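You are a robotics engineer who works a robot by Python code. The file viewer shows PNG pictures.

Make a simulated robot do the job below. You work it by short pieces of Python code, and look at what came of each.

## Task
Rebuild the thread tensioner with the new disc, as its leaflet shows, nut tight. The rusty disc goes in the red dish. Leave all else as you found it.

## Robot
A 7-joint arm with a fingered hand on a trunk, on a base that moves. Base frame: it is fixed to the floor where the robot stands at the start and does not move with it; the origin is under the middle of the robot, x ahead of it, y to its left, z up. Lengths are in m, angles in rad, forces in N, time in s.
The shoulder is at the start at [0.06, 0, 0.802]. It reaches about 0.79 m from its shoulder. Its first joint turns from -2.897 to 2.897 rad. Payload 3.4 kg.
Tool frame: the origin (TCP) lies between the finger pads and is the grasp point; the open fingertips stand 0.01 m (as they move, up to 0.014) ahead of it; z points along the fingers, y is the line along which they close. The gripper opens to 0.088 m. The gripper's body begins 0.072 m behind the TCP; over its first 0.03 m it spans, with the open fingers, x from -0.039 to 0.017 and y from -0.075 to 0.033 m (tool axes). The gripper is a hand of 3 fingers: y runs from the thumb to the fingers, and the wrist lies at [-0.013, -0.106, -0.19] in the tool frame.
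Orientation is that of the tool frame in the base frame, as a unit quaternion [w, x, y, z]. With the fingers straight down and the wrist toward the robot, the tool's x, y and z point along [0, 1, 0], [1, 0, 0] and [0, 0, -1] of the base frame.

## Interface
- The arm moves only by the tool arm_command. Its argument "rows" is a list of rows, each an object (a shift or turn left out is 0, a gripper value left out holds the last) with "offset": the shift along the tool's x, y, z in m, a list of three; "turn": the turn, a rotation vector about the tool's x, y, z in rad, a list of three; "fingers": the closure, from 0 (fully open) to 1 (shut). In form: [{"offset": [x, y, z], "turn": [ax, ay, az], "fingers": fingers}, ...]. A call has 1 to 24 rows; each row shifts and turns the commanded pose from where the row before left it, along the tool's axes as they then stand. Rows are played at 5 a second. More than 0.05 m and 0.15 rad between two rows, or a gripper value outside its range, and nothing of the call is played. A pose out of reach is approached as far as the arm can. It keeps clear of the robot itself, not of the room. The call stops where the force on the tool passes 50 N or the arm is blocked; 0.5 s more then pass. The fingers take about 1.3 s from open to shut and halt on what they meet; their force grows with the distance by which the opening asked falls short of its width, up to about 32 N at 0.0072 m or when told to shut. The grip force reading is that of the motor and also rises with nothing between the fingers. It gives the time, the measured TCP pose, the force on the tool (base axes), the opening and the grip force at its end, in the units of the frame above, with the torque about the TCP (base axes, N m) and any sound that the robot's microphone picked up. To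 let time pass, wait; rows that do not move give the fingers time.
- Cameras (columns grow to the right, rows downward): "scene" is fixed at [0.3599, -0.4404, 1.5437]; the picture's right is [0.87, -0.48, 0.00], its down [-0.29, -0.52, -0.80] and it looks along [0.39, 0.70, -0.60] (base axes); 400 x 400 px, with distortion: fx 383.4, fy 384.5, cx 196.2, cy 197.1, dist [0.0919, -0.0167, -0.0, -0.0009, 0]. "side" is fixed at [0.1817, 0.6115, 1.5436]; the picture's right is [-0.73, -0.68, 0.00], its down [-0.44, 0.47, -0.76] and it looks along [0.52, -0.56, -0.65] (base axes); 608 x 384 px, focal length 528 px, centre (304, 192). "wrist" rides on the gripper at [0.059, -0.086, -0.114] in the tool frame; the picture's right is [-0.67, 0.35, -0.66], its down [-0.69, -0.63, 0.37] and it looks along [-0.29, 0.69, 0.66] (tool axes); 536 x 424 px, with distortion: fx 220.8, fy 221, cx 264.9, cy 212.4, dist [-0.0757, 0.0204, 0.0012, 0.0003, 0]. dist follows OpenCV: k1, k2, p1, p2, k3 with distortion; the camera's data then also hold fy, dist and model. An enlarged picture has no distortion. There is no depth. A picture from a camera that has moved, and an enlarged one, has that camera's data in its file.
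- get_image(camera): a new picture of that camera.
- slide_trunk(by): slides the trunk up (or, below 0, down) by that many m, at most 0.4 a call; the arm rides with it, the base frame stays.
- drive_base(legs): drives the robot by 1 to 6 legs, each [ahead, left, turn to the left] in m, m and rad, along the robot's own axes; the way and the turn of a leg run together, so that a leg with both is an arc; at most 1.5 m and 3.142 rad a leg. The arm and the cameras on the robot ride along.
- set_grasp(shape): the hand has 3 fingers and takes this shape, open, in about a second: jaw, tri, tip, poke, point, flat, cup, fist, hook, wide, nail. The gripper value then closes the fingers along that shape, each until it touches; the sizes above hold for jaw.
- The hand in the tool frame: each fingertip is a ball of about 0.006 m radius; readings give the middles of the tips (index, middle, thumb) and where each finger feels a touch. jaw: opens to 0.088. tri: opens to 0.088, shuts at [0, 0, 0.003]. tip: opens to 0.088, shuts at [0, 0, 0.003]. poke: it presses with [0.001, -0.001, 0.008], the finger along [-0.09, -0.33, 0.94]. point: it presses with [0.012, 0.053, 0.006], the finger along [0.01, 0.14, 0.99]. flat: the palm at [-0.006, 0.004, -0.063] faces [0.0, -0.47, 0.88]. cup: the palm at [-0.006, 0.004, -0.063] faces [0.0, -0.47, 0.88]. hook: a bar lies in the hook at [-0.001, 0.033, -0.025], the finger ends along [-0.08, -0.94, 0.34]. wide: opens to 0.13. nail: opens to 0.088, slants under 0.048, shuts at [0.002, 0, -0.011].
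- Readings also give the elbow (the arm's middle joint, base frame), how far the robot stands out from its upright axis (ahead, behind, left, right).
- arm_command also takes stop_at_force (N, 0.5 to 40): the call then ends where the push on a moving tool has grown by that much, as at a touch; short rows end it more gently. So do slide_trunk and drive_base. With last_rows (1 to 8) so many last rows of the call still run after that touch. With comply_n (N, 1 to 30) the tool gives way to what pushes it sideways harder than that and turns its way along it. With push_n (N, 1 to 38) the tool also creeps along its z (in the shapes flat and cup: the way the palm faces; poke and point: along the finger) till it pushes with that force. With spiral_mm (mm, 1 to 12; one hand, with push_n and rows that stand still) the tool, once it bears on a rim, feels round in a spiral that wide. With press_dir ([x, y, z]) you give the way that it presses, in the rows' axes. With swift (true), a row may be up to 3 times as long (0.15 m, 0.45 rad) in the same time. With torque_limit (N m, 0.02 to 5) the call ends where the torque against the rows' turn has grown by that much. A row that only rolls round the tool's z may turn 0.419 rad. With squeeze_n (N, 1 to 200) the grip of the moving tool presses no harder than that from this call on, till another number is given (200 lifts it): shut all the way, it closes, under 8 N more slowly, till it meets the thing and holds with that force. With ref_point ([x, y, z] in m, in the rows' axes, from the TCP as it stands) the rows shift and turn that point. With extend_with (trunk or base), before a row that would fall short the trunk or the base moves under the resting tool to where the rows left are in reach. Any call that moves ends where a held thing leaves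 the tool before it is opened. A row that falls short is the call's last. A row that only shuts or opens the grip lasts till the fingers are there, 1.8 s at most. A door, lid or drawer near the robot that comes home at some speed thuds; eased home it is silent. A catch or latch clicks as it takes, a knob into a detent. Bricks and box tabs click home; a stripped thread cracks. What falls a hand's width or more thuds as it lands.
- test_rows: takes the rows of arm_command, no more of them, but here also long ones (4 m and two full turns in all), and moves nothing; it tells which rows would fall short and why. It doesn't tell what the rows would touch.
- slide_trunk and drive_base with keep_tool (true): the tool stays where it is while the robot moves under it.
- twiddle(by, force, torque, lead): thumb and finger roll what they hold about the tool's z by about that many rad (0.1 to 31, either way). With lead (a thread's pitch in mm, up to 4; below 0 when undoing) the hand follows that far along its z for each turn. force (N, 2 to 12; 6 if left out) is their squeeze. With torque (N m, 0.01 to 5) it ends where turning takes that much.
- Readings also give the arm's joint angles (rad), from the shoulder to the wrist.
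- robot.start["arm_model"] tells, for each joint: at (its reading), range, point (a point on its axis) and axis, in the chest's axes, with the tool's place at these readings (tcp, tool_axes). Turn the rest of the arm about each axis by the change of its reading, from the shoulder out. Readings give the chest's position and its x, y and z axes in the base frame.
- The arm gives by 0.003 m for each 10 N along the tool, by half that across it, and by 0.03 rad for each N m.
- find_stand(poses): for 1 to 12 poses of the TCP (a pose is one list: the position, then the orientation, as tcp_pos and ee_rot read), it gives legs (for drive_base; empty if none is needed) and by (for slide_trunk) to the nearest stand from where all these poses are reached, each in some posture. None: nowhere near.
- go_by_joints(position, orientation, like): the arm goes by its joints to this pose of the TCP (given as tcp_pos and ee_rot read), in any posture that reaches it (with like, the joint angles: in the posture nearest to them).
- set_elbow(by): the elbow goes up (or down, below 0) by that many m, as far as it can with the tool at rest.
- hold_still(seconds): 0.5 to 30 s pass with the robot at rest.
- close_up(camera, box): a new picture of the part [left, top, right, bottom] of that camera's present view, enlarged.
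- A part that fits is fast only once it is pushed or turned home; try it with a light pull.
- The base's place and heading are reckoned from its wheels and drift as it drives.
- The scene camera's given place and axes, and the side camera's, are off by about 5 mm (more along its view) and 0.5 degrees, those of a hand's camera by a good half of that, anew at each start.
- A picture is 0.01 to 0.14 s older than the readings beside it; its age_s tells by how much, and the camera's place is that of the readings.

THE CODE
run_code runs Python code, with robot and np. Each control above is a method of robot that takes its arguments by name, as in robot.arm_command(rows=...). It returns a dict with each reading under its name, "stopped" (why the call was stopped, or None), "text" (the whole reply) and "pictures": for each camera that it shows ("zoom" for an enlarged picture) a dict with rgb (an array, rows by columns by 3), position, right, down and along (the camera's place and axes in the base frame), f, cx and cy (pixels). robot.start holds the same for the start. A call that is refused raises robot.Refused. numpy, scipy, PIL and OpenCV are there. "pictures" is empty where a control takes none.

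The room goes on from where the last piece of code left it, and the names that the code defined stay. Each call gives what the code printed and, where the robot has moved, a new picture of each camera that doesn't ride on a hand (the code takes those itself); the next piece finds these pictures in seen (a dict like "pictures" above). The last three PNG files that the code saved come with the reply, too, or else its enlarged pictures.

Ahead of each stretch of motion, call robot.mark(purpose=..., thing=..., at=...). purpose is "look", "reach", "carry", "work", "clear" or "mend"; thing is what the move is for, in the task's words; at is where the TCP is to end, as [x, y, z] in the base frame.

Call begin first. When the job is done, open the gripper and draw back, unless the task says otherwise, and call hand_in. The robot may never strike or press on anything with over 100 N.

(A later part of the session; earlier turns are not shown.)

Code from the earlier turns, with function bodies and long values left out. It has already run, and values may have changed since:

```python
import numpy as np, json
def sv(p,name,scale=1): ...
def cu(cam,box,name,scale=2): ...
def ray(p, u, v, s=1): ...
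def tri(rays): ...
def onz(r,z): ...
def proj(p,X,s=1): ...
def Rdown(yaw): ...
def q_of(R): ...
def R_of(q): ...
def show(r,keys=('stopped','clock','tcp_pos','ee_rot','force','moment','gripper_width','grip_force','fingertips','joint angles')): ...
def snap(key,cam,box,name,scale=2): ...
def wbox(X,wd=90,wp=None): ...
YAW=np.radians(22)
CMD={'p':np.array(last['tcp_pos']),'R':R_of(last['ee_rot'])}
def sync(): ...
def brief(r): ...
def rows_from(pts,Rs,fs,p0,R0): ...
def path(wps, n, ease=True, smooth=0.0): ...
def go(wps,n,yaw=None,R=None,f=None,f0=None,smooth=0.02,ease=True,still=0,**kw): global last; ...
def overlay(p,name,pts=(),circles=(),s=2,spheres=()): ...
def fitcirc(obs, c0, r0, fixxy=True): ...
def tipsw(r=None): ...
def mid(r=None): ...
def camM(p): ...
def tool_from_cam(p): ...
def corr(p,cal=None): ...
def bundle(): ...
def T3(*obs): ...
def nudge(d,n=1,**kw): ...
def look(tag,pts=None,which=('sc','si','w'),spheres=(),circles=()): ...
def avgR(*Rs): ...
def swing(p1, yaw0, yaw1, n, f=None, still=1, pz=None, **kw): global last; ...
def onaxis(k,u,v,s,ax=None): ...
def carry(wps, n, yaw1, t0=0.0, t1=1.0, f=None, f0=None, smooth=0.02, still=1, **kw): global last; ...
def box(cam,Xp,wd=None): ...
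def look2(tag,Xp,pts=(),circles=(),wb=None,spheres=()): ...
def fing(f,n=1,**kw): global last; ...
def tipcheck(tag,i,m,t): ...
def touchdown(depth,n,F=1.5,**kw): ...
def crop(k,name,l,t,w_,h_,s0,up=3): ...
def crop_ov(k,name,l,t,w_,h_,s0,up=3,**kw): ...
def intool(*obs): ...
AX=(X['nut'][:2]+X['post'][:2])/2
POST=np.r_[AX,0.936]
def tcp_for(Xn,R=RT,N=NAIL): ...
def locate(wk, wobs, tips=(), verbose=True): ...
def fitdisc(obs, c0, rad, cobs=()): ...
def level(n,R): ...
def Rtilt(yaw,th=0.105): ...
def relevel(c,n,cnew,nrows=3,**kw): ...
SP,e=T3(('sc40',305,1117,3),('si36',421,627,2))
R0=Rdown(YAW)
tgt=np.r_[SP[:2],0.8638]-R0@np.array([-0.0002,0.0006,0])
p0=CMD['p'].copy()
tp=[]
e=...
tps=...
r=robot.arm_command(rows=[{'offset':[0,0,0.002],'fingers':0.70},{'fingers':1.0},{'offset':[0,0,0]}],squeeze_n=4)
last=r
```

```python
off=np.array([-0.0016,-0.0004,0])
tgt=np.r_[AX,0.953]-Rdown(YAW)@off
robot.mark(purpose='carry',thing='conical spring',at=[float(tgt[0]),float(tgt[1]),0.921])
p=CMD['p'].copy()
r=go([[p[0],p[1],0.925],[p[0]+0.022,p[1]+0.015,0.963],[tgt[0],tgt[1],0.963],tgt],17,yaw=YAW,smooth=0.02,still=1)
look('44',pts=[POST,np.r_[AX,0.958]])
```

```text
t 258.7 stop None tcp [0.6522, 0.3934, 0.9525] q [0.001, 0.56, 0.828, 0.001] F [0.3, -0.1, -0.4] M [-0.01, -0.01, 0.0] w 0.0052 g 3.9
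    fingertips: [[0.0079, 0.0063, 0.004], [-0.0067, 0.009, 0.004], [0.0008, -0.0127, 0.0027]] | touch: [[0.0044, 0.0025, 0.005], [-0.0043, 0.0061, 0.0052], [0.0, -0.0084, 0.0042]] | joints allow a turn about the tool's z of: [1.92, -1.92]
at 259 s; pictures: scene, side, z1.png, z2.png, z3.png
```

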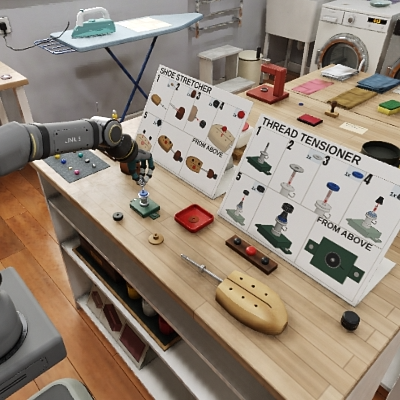

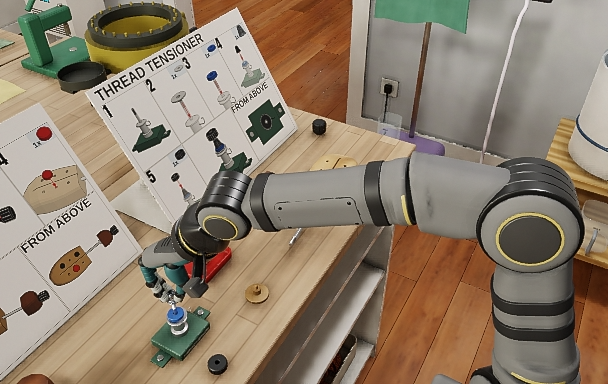

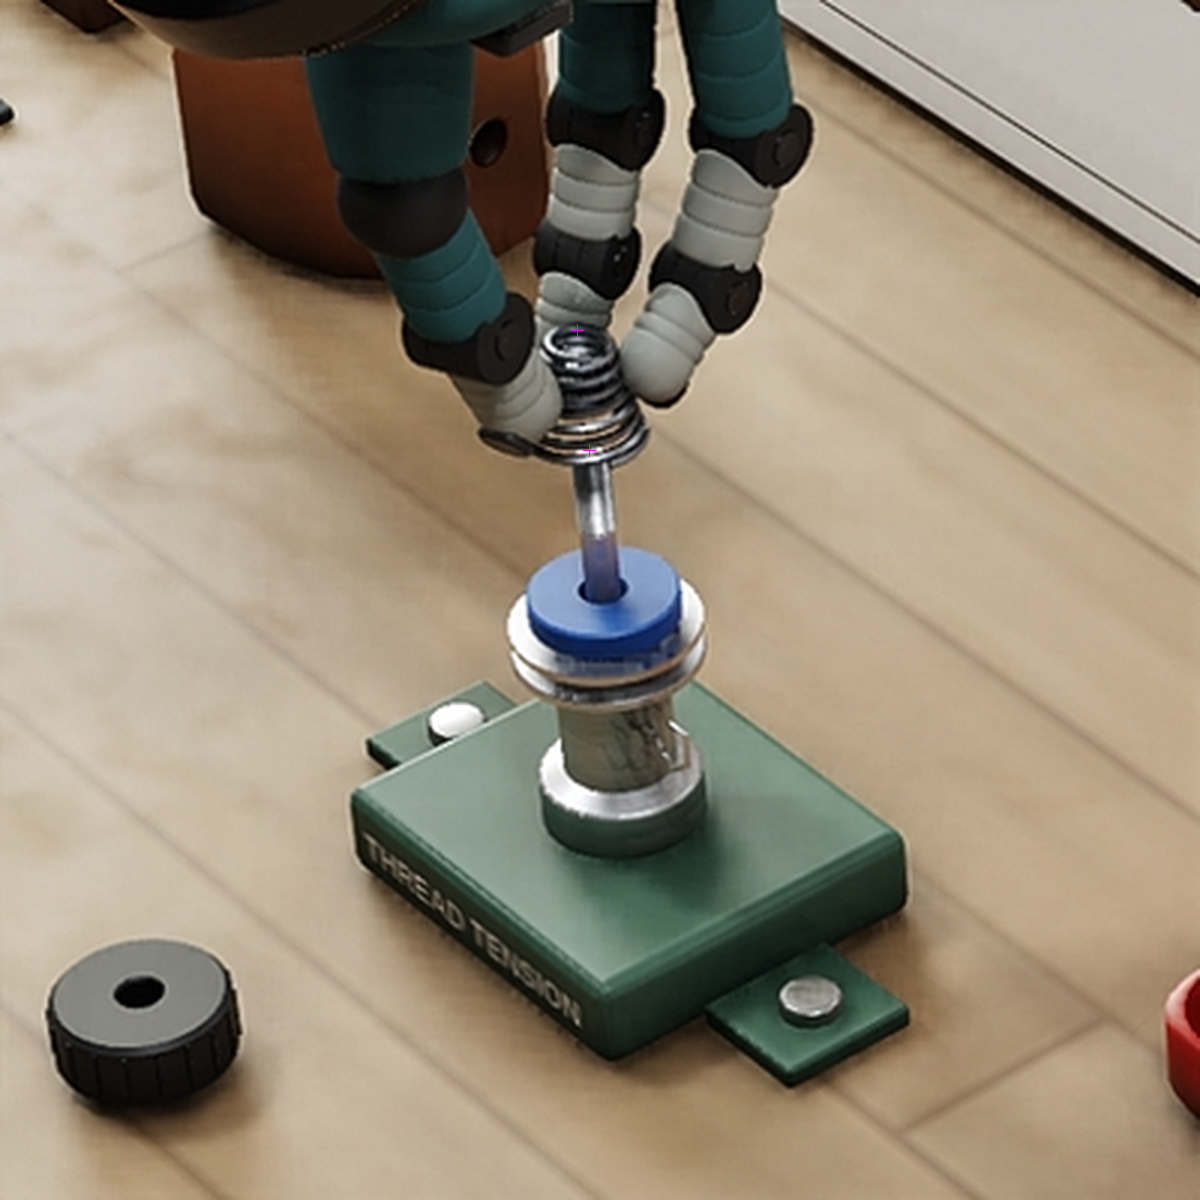

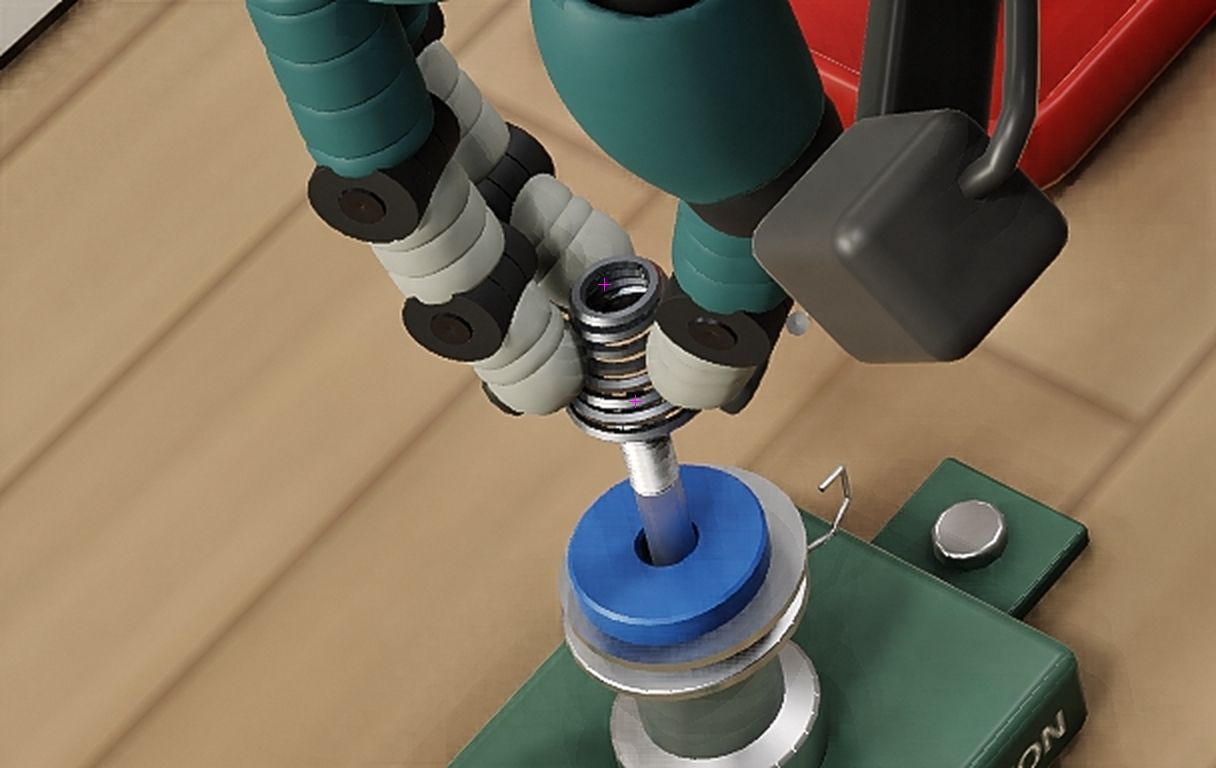

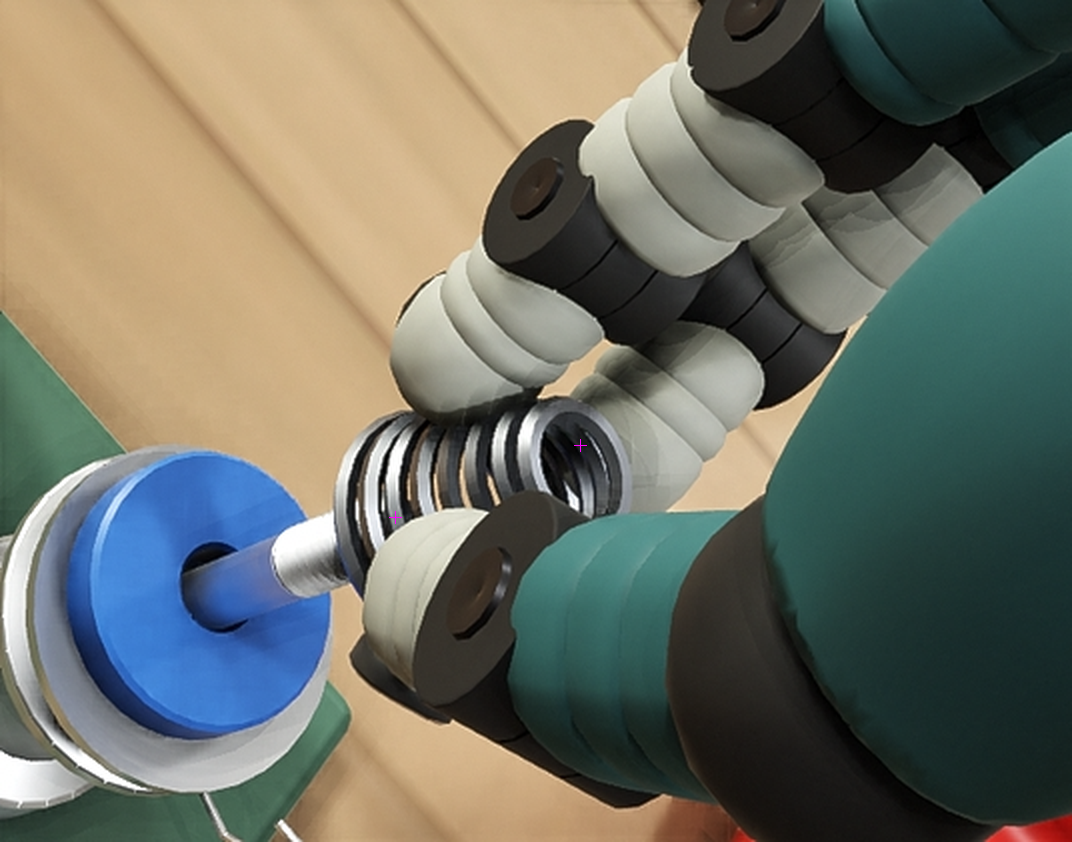

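```python
q,e=T3(('sc44',580,346,3),('si44',616,287,2)); print('spring top',q,e,np.round(1000*(q[:2]-AX),1))
NT,e=T3(('sc44',139,992,3),('si43',400,685,2)); print('nut top',NT,e)
from PIL import Image
a=Image.open('z1.png').crop((480,280,700,520)).resize((880,960),Image.LANCZOS); a.save('z4.png')
b=Image.open('z2.png').crop((520,220,740,460)).resize((880,960),Image.LANCZOS); b.save('z5.png')
```

```text
spring top [0.6523 0.3916 0.9562] [0.24 0.24] [-0.1 -1.3]
nut top [0.5699 0.3886 0.8652] [0.38 0.38]
at 259 s; pictures: z4.png, z5.png
```

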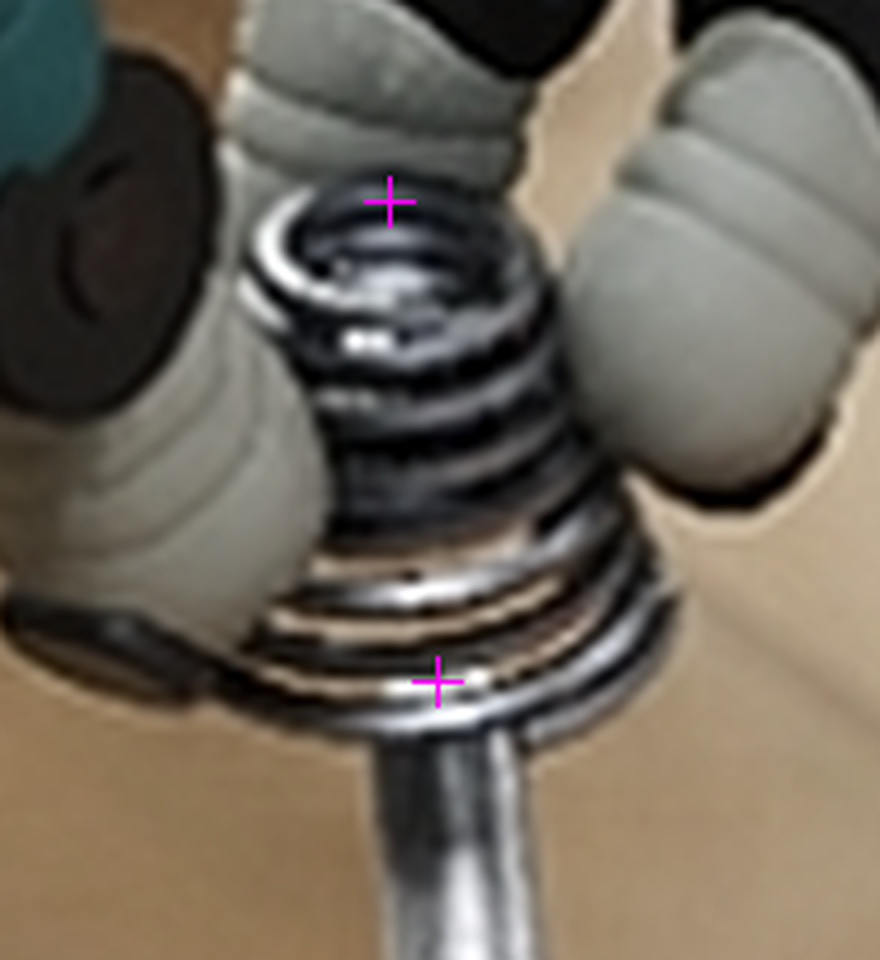

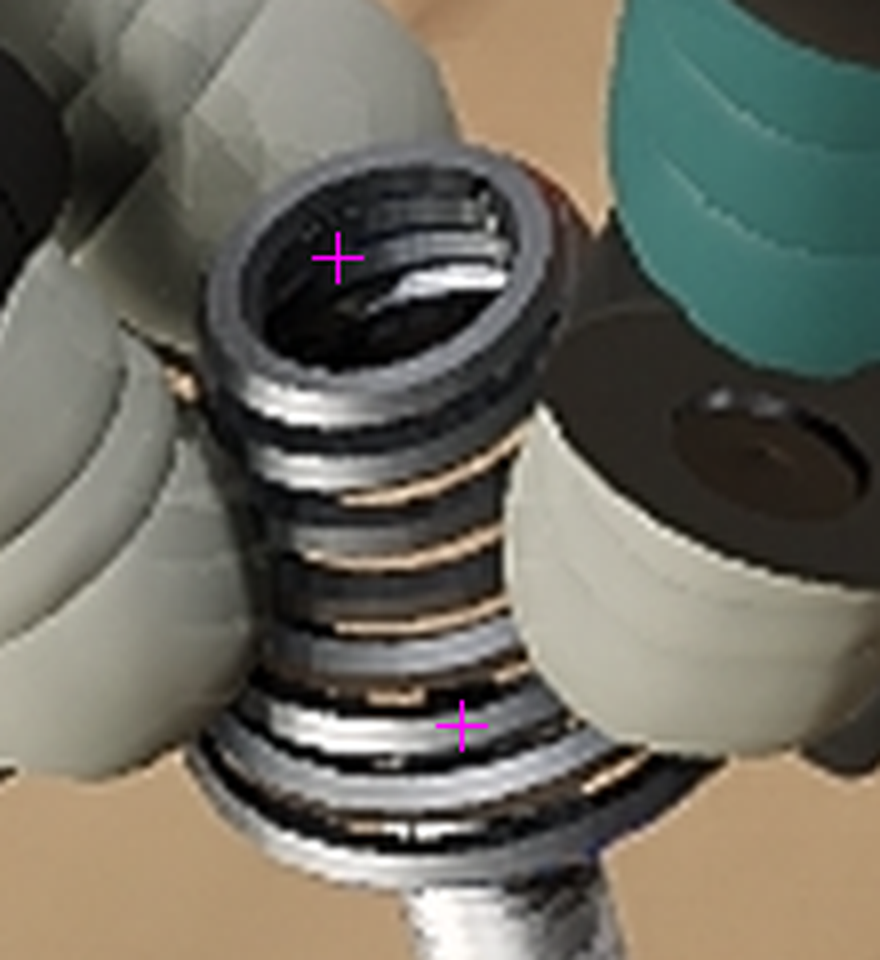

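```python
def cr(k,u,v,x0,y0): return (k,x0+u/4,y0+v/4,3 if k.startswith('sc') else 2)
obs=[cr('sc44',u,v,480,280) for u,v in [(230,690),(300,725),(400,742),(530,745),(620,700),(680,610)]]+[cr('si44',u,v,520,220) for u,v in [(185,760),(230,830),(300,870),(400,887),(520,878),(620,842),(722,768)]]
c,n,res=fitdisc(obs,np.r_[AX,0.939],0.0102); print(c,n,res,np.round(1000*(c[:2]-AX),1))
```

```text
[0.6509 0.3912 0.9405] [0.1743 0.0657 0.9825] [-0.78 -0.16 -0.05  0.63 -0.38  0.14 -0.03 -0.14 -0.17 -0.09  0.31  0.46
  0.2 ] [-1.5 -1.7]
at 259 s; pictures: none, as the robot has not moved
```

```python
p=CMD['p'].copy(); d=np.array([0.0003,0.0014,0])
r=go([p+d+[0,0,-0.005],p+d+[0,0,-0.0285]],9,smooth=0.002,ease=False,stop_at_force=2.0)
look('45',pts=[POST,np.r_[AX,0.9273]])
```

```text
t 261.1 stop None tcp [0.6539, 0.3961, 0.9254] q [0.001, 0.56, 0.828, 0.001] F [0.0, -0.9, -0.5] M [-0.03, -0.01, -0.01] w 0.0041 g 4.3
    fingertips: [[0.0079, 0.0063, 0.004], [-0.0071, 0.0088, 0.0034], [-0.0003, -0.0127, 0.0025]] | touch: [[0.0034, 0.0031, 0.0052], [-0.0039, 0.0063, 0.0046], [0.0003, -0.0079, 0.0036]] | joints allow a turn about the tool's z of: [2.094, -2.094]
at 261 s; pictures: scene, side, z1.png, z2.png, z3.png
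```

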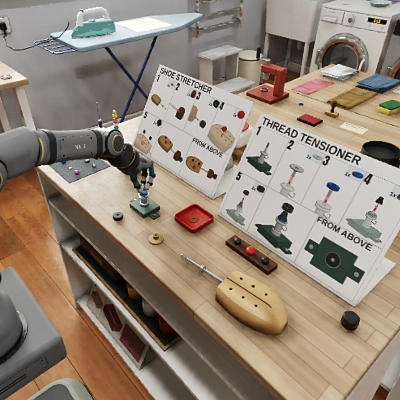

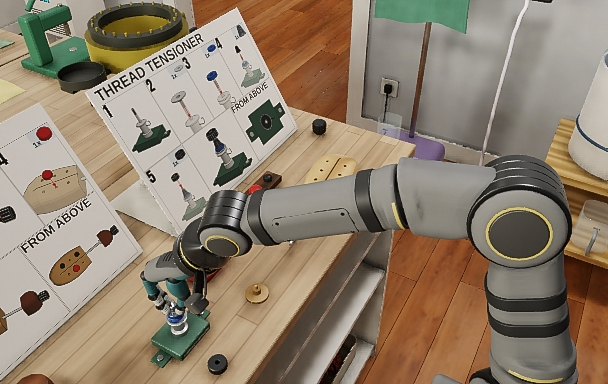

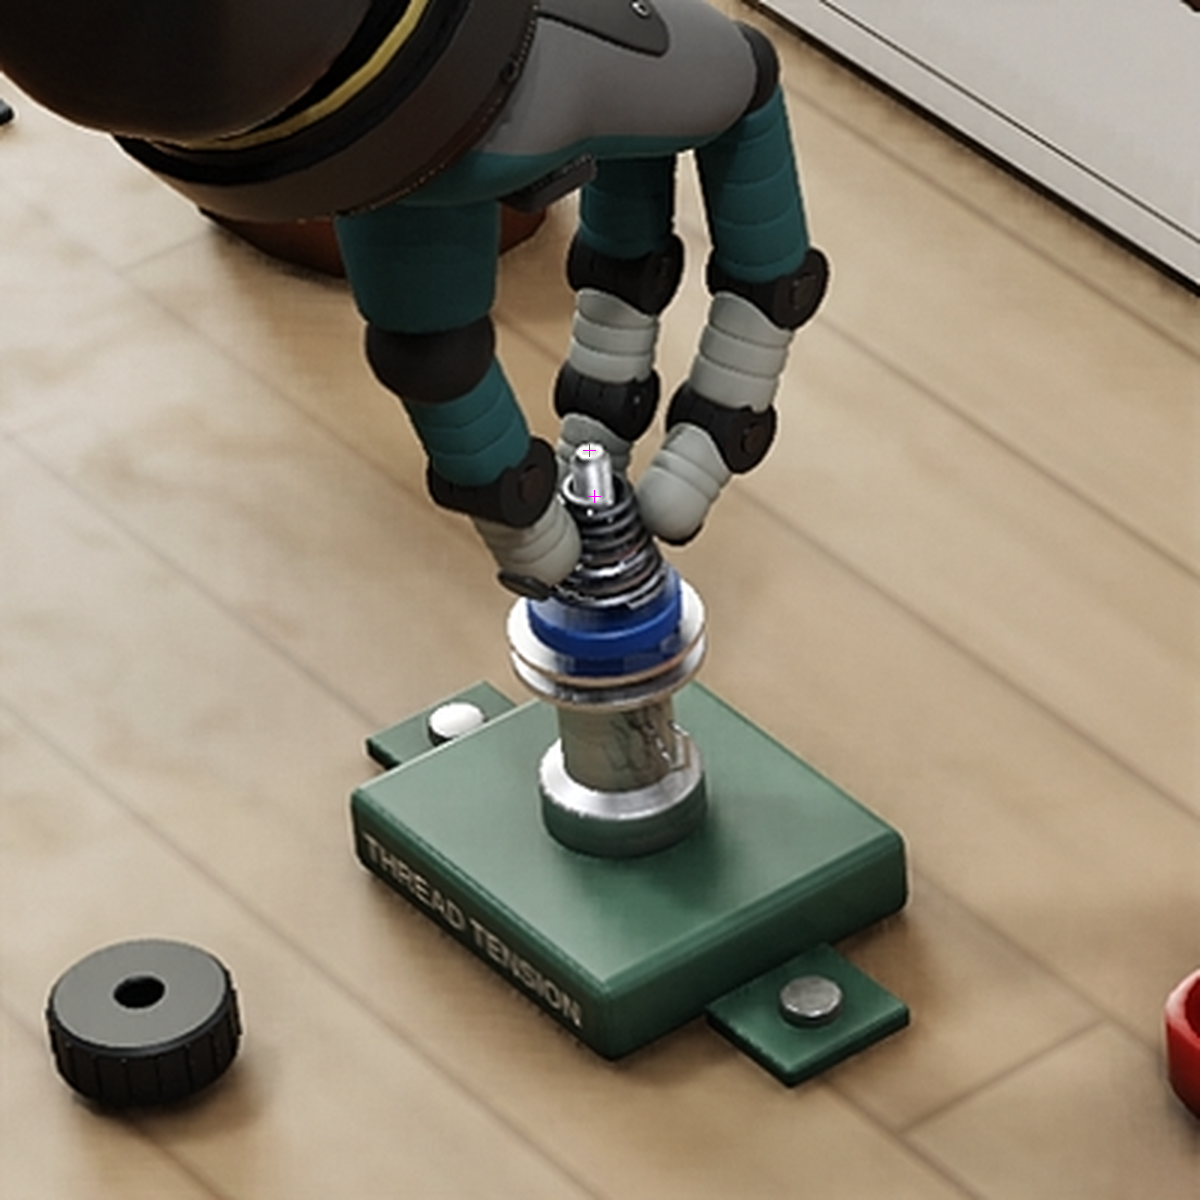

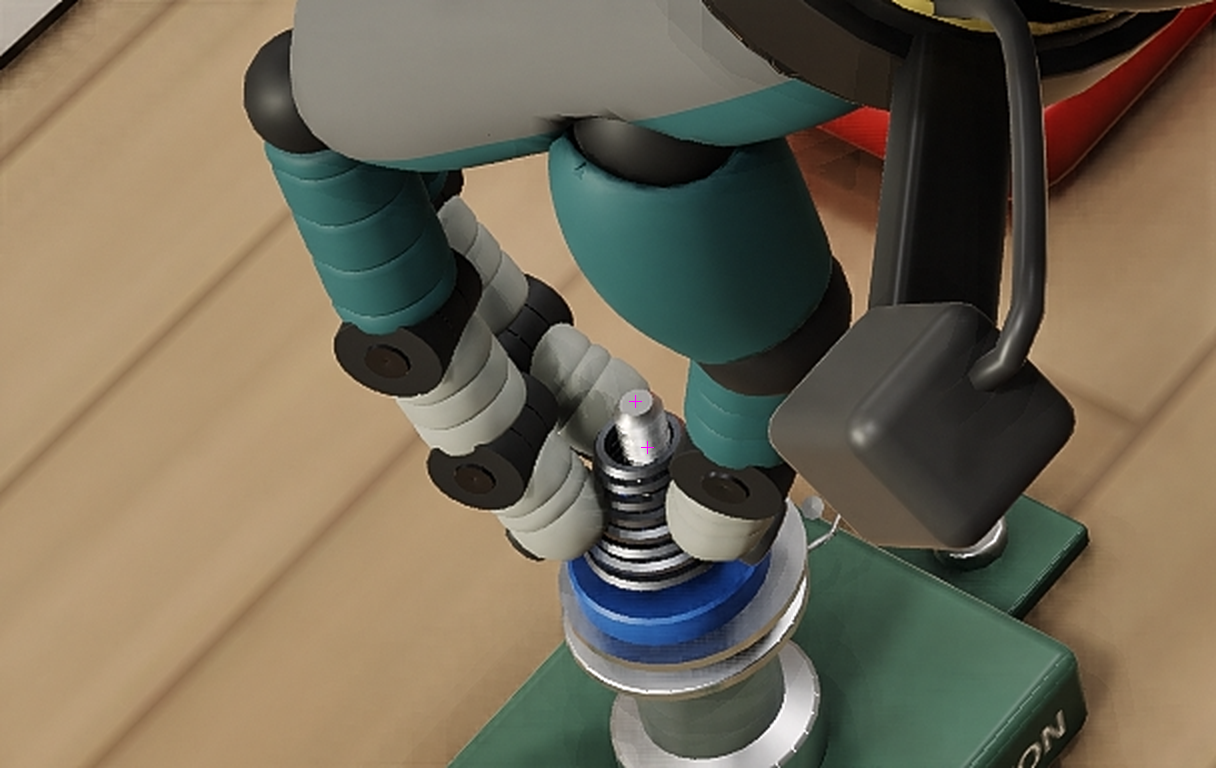

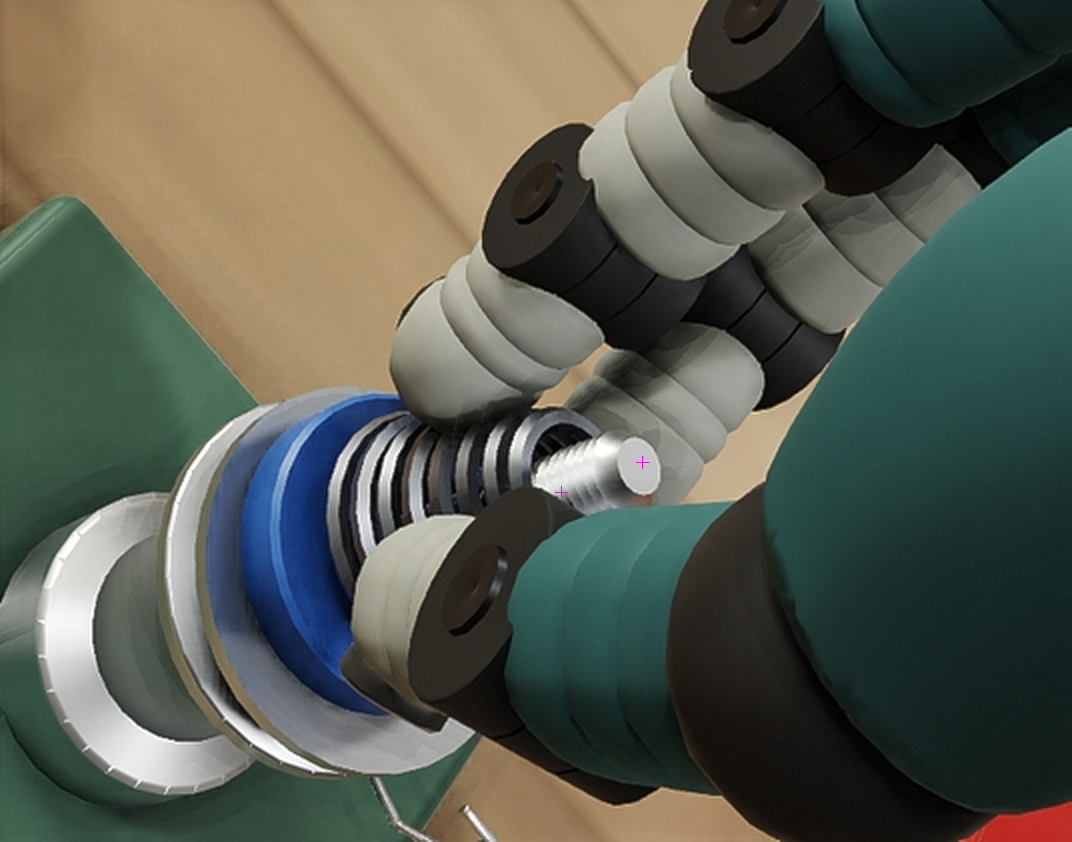

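```python
r=go([CMD['p']+[-0.0008,-0.0008,-0.0013]],1,ease=False,still=1)
robot.mark(purpose='clear',thing='conical spring',at=[0.648,0.393,0.958])
fing(0.72,2)
p=CMD['p'].copy()
r=go([[p[0],p[1],0.948],[p[0]-0.006,p[1],0.959]],6,smooth=0.006,f=0.55,f0=0.72)
robot.mark(purpose='reach',thing='knurled nut',at=[float(NT[0]),float(NT[1]),0.862])
r=robot.set_grasp(shape='tip'); last=r; brief(r)
look('46',pts=[POST,np.r_[AX,0.9273],NT],circles=[(NT,0.014)])
```

```text
t 262.1 stop None tcp [0.6534, 0.395, 0.9242] q [0.001, 0.56, 0.828, 0.002] F [0.0, 0.1, 0.5] M [0.01, 0.01, -0.02] w 0.0041 g 3.9
    fingertips: [[0.0079, 0.0063, 0.004], [-0.0071, 0.0088, 0.0034], [-0.0003, -0.0127, 0.0025]] | touch: [[0.0043, 0.0031, 0.0043], [-0.0046, 0.0059, 0.0051], [0.0002, -0.0075, 0.0041]] | joints allow a turn about the tool's z of: [2.094, -2.094]
t 263.6 stop None tcp [0.6537, 0.395, 0.924] q [0.001, 0.56, 0.828, 0.001] F [-0.7, 0.0, 0.7] M [0.02, -0.02, -0.02] w 0.0267 g 0.0
    mean force: [0.13, -0.04, 0.26] | fingertips: [[0.0083, 0.0189, 0.0029], [-0.0066, 0.0184, 0.003], [-0.0005, -0.0198, 0.0026]] | joints allow a turn about the tool's z of: [2.094, -2.094]
t 265.2 stop None tcp [0.6479, 0.3952, 0.9592] q [0.001, 0.56, 0.828, 0.002] F [-0.6, 0.8, 0.0] M [-0.03, 0.01, -0.03] w 0.0388 g 0.1
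    fingertips: [[0.0088, 0.0253, 0.0023], [-0.007, 0.0258, 0.003], [-0.0001, -0.0259, 0.0024]] | joints allow a turn about the tool's z of: [1.92, -1.92]
t 266.1 stop None tcp [0.6481, 0.3953, 0.959] q [0.001, 0.56, 0.828, 0.002] F [1.0, 0.1, -0.5] M [-0.02, -0.03, -0.01] w 0.0815 g 0.1
    fingertips: [[0.0011, 0.0484, 0.0015], [-0.0081, -0.0031, -0.0351], [0.0005, -0.0502, 0.001]]
at 266 s; pictures: scene, side, z1.png, z2.png, z3.png
```

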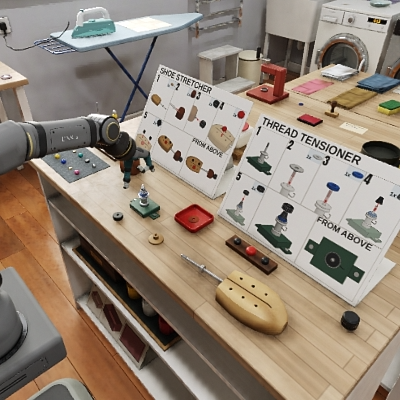

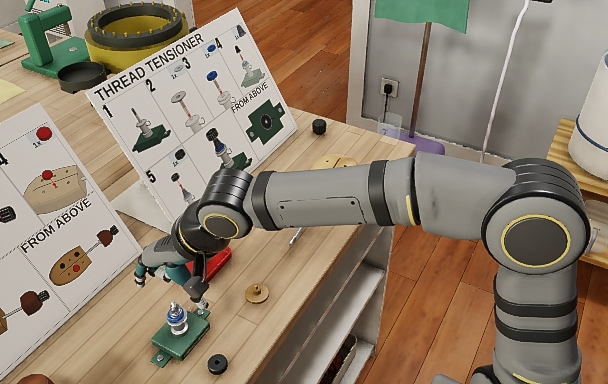

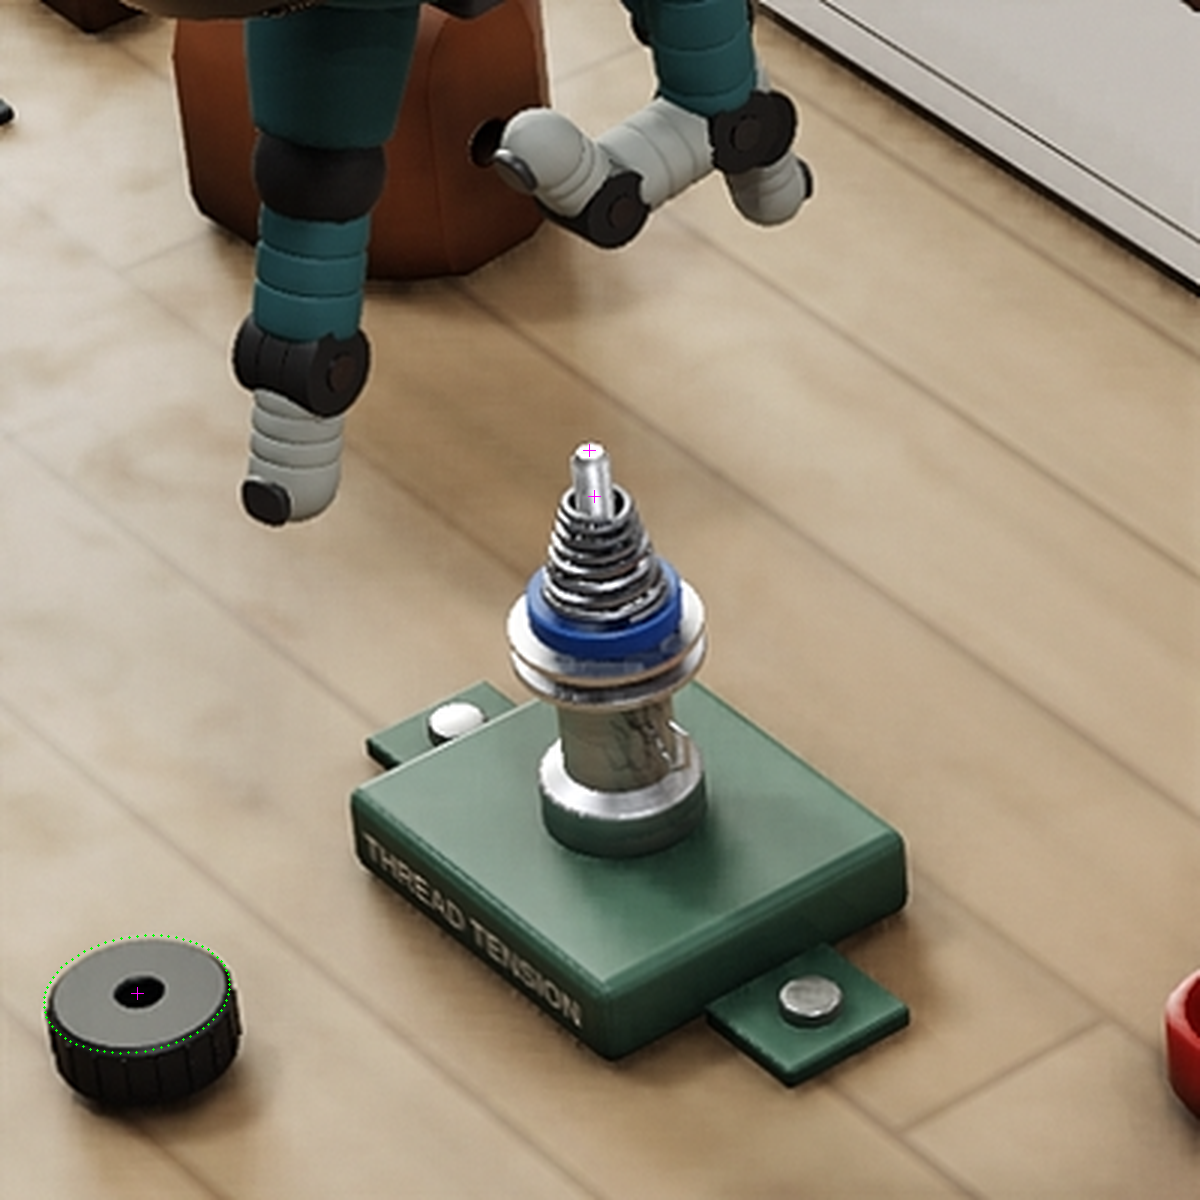

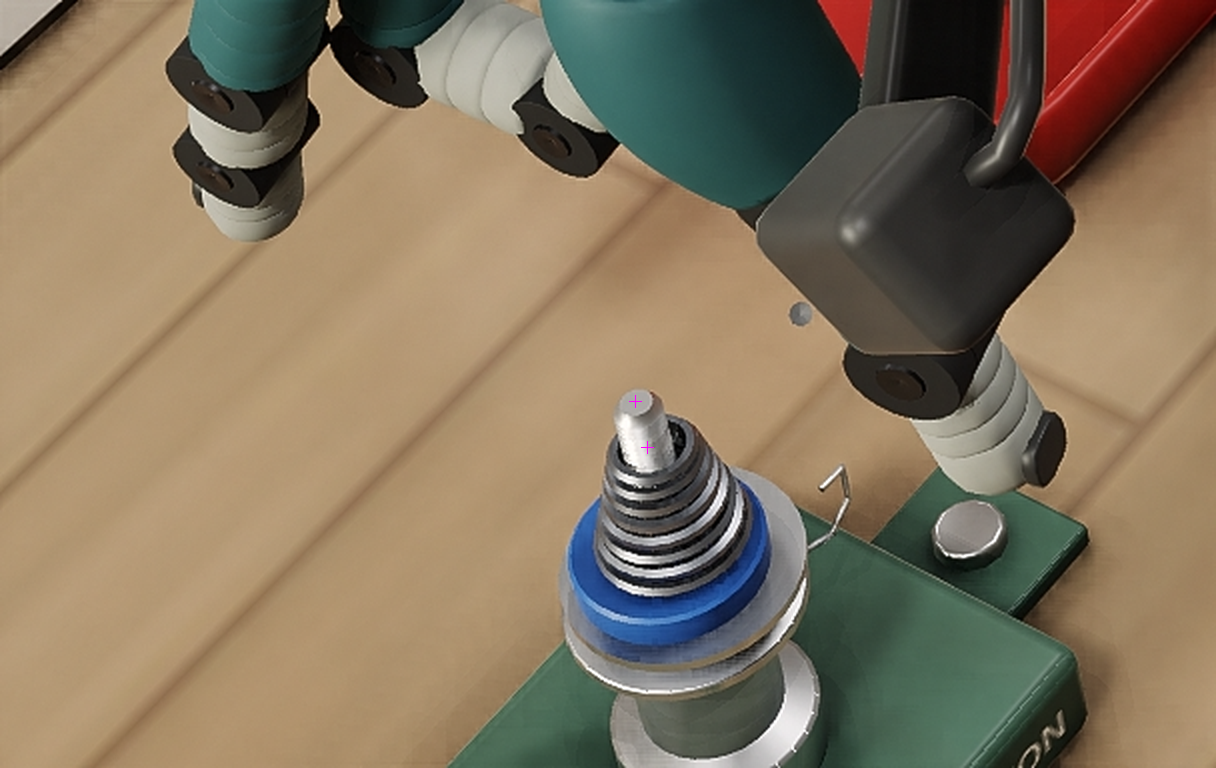

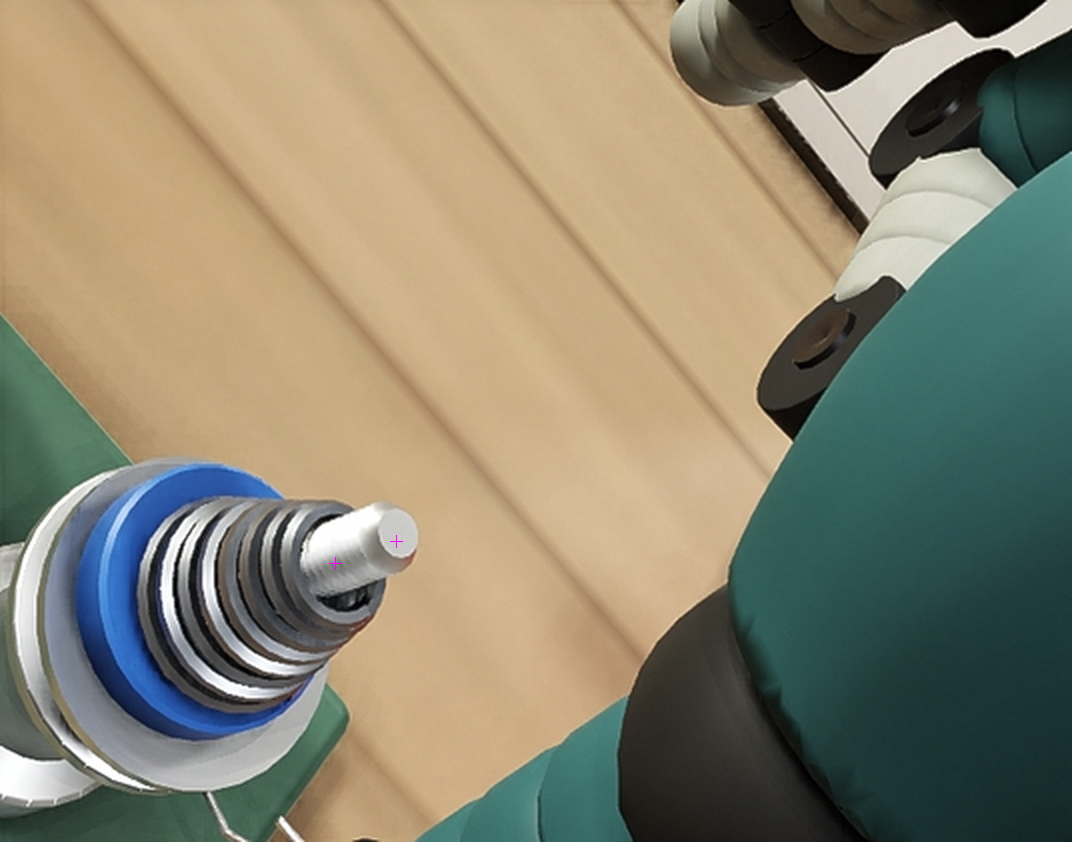

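```python
g=np.array([0.5702,0.3886,0.861])
r=go([[0.585,0.3892,0.957],[g[0],g[1],0.915],g],15,yaw=YAW,smooth=0.025,f=0.55,f0=0.0,still=1)
look2('47',NT,pts=[NT])
```

```text
t 269.9 stop None tcp [0.5708, 0.3876, 0.8625] q [0.001, 0.56, 0.828, 0.002] F [-0.5, 0.4, 1.2] M [0.02, -0.01, 0.0] w 0.0388 g 0.0
    fingertips: [[-0.0003, 0.0254, 0.0024], [-0.0082, -0.0034, -0.0392], [-0.0002, -0.0259, 0.0029]] | joints allow a turn about the tool's z of: [3.316, 0.0]
at 270 s; pictures: scene, side, z1.png, z2.png, z3.png
```

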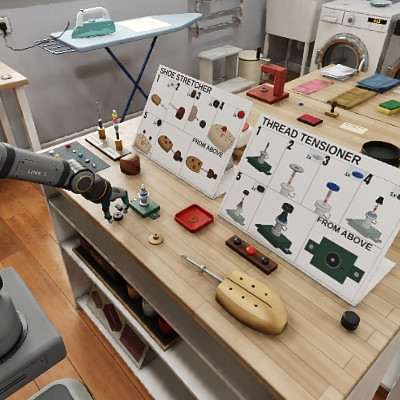

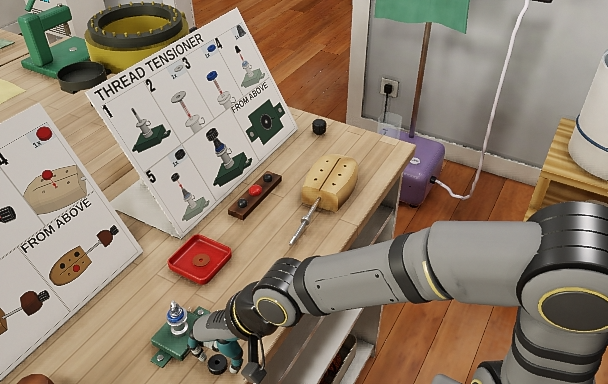

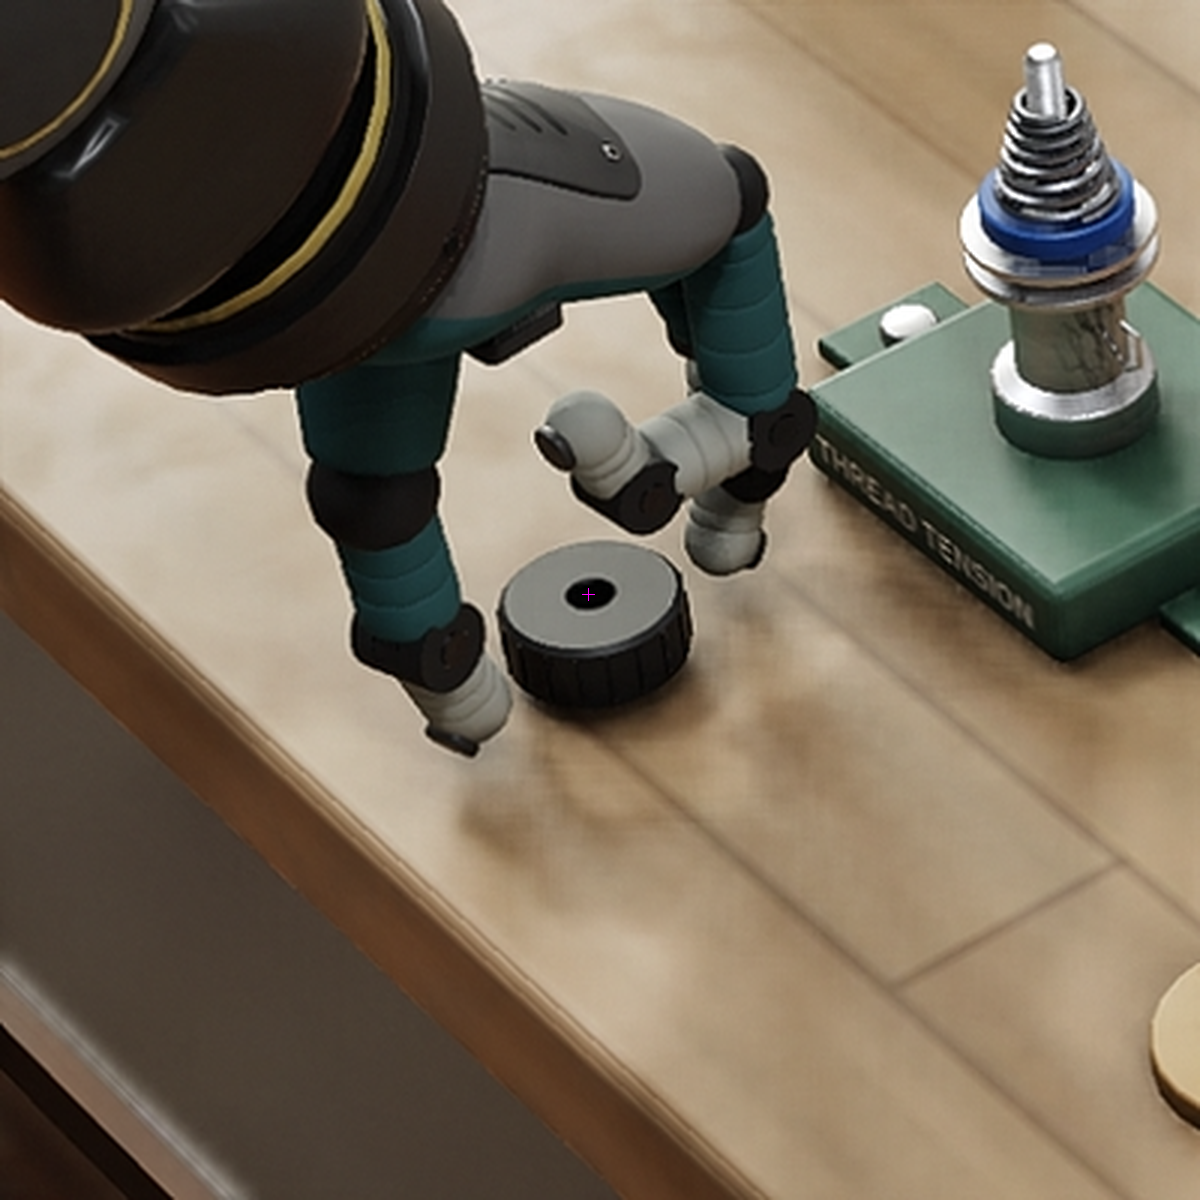

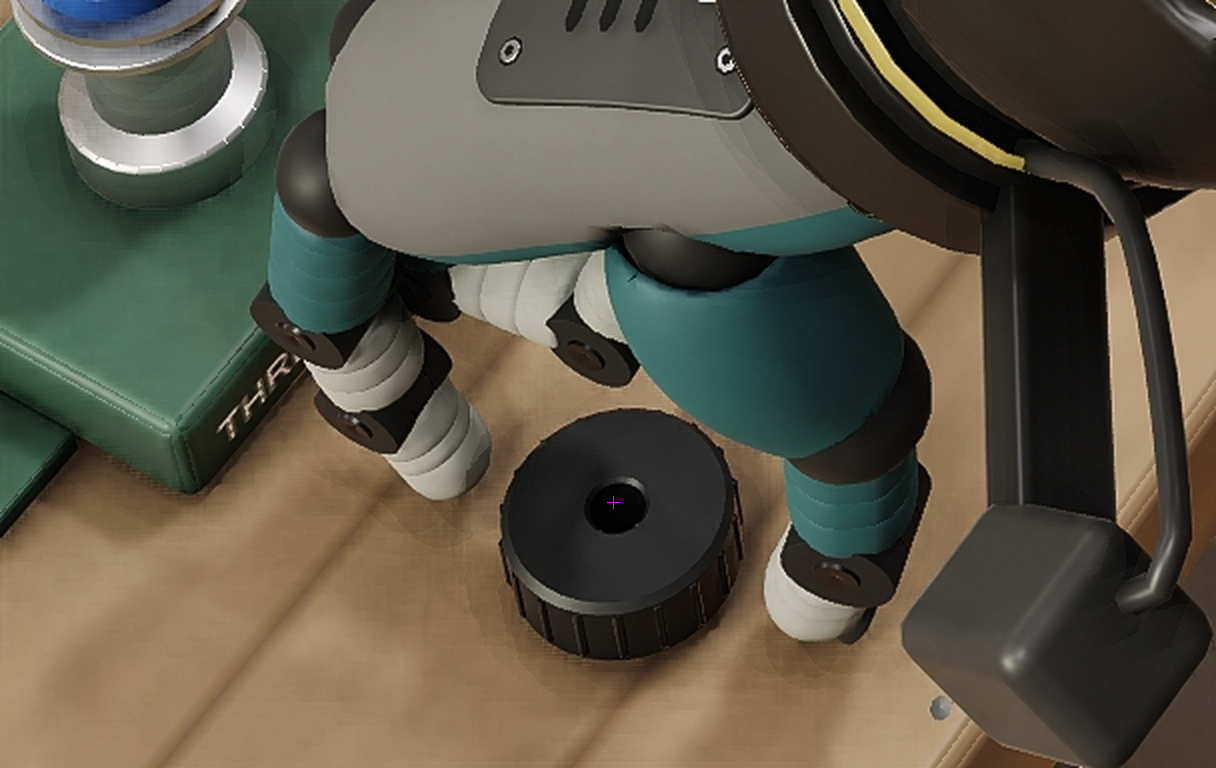

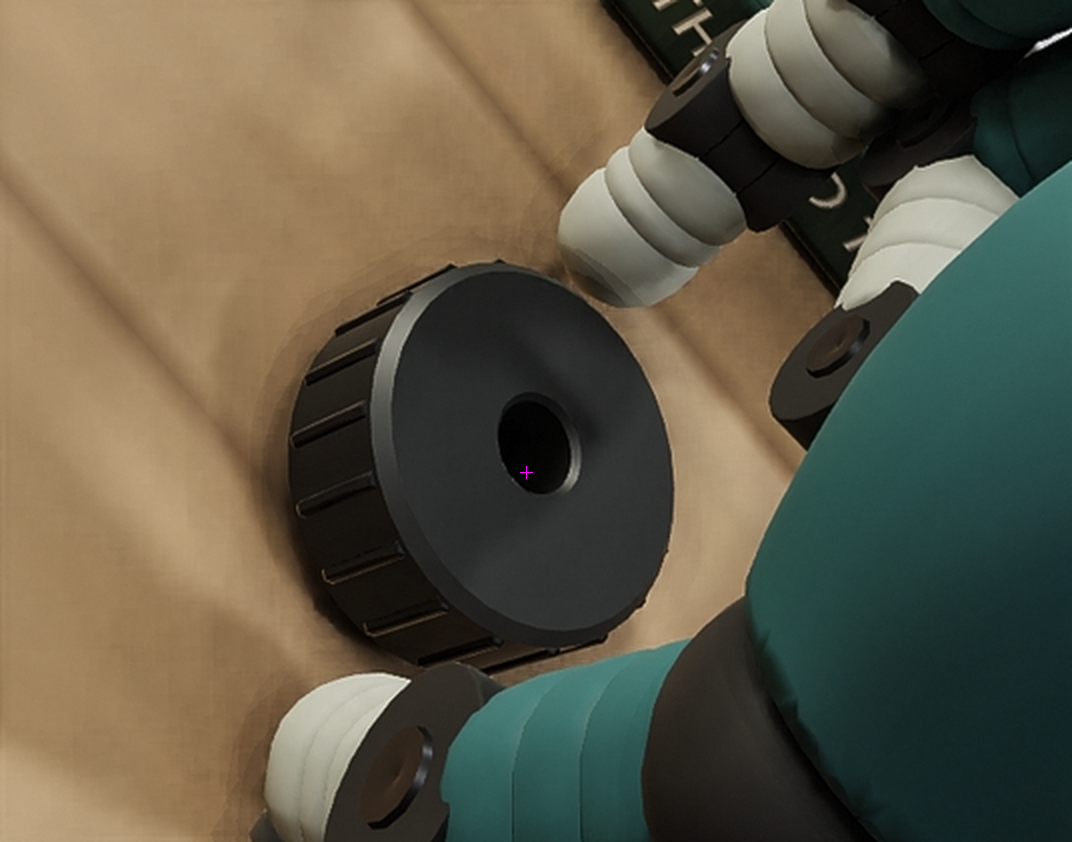

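```python
NT,e=T3(('sc47',590,594,3),('si47',617,505,2)); print(NT,e)
for nm,o in (('index',(723,540,446,455)),('thumb',(475,706,812,594))):
    q,e=T3(('sc47',o[0],o[1],3),('si47',o[2],o[3],2))
    print(nm,q,e,np.round(1000*(CMD['R'].T@(q-NT)),1))
T,R,tps=locate('w47',[(NT,539,443)],[('sc47',0,723,540,3),('si47',0,446,455,2),('sc47',2,475,706,3),('si47',2,812,594,2),('w47',0,628,238,2)])
for q in tps: print(np.round(1000*(CMD['R'].T@(q-NT)),1))
```

```text
[0.5699 0.3884 0.8651] [0.36 0.36]
index [0.5937 0.3968 0.86  ] [0.63 0.63] [-1.2 25.2  5.1]
thumb [0.547  0.3782 0.8595] [0.73 0.73] [ -0.9 -25.1   5.6]
true tcp [0.5707 0.3874 0.8629] cmd [0.5702 0.3886 0.861 ] diff [ 0.5 -1.2  1.9] cost 8.8
  tip 0 [0.5937 0.3966 0.8602] rel axis [ 25.4 -53. ]
  tip 1 [0.5705 0.3785 0.9021] rel axis [ 17.3 -81.3]
  tip 2 [0.5468 0.378  0.8596] rel axis [  25.8 -103.5]
[-1.3 25.2  4.9]
[ -9.5  -3.2 -37. ]
[ -1.  -25.3   5.5]
at 270 s; pictures: none, as the robot has not moved
```

```python
r=robot.arm_command(rows=[{'offset':[0.0012,0,0],'fingers':0.60},{'fingers':1.0},{'offset':[0,0,0]}],squeeze_n=8); last=r; brief(r)
CMD['p']=CMD['p']+CMD['R']@np.array([0.0012,0,0])
look2('48',NT,pts=[NT])
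```

```text
t 271.7 stop None tcp [0.5711, 0.3894, 0.8615] q [0.001, 0.56, 0.828, 0.002] F [1.0, 0.7, -0.9] M [0.05, 0.0, -0.03] w 0.0239 g 7.6
    mean force: [-0.2, 0.1, 0.16] | fingertips: [[0.0012, 0.0169, 0.0034], [-0.0069, -0.0033, -0.0448], [0.0005, -0.0184, 0.0015]] | touch: [[0.0014, 0.0129, 0.0029], -, [-0.0004, -0.0142, 0.0025]] | joints allow a turn about the tool's z of: [3.316, 0.0]
at 272 s; pictures: scene, side, z1.png, z2.png, z3.png
```

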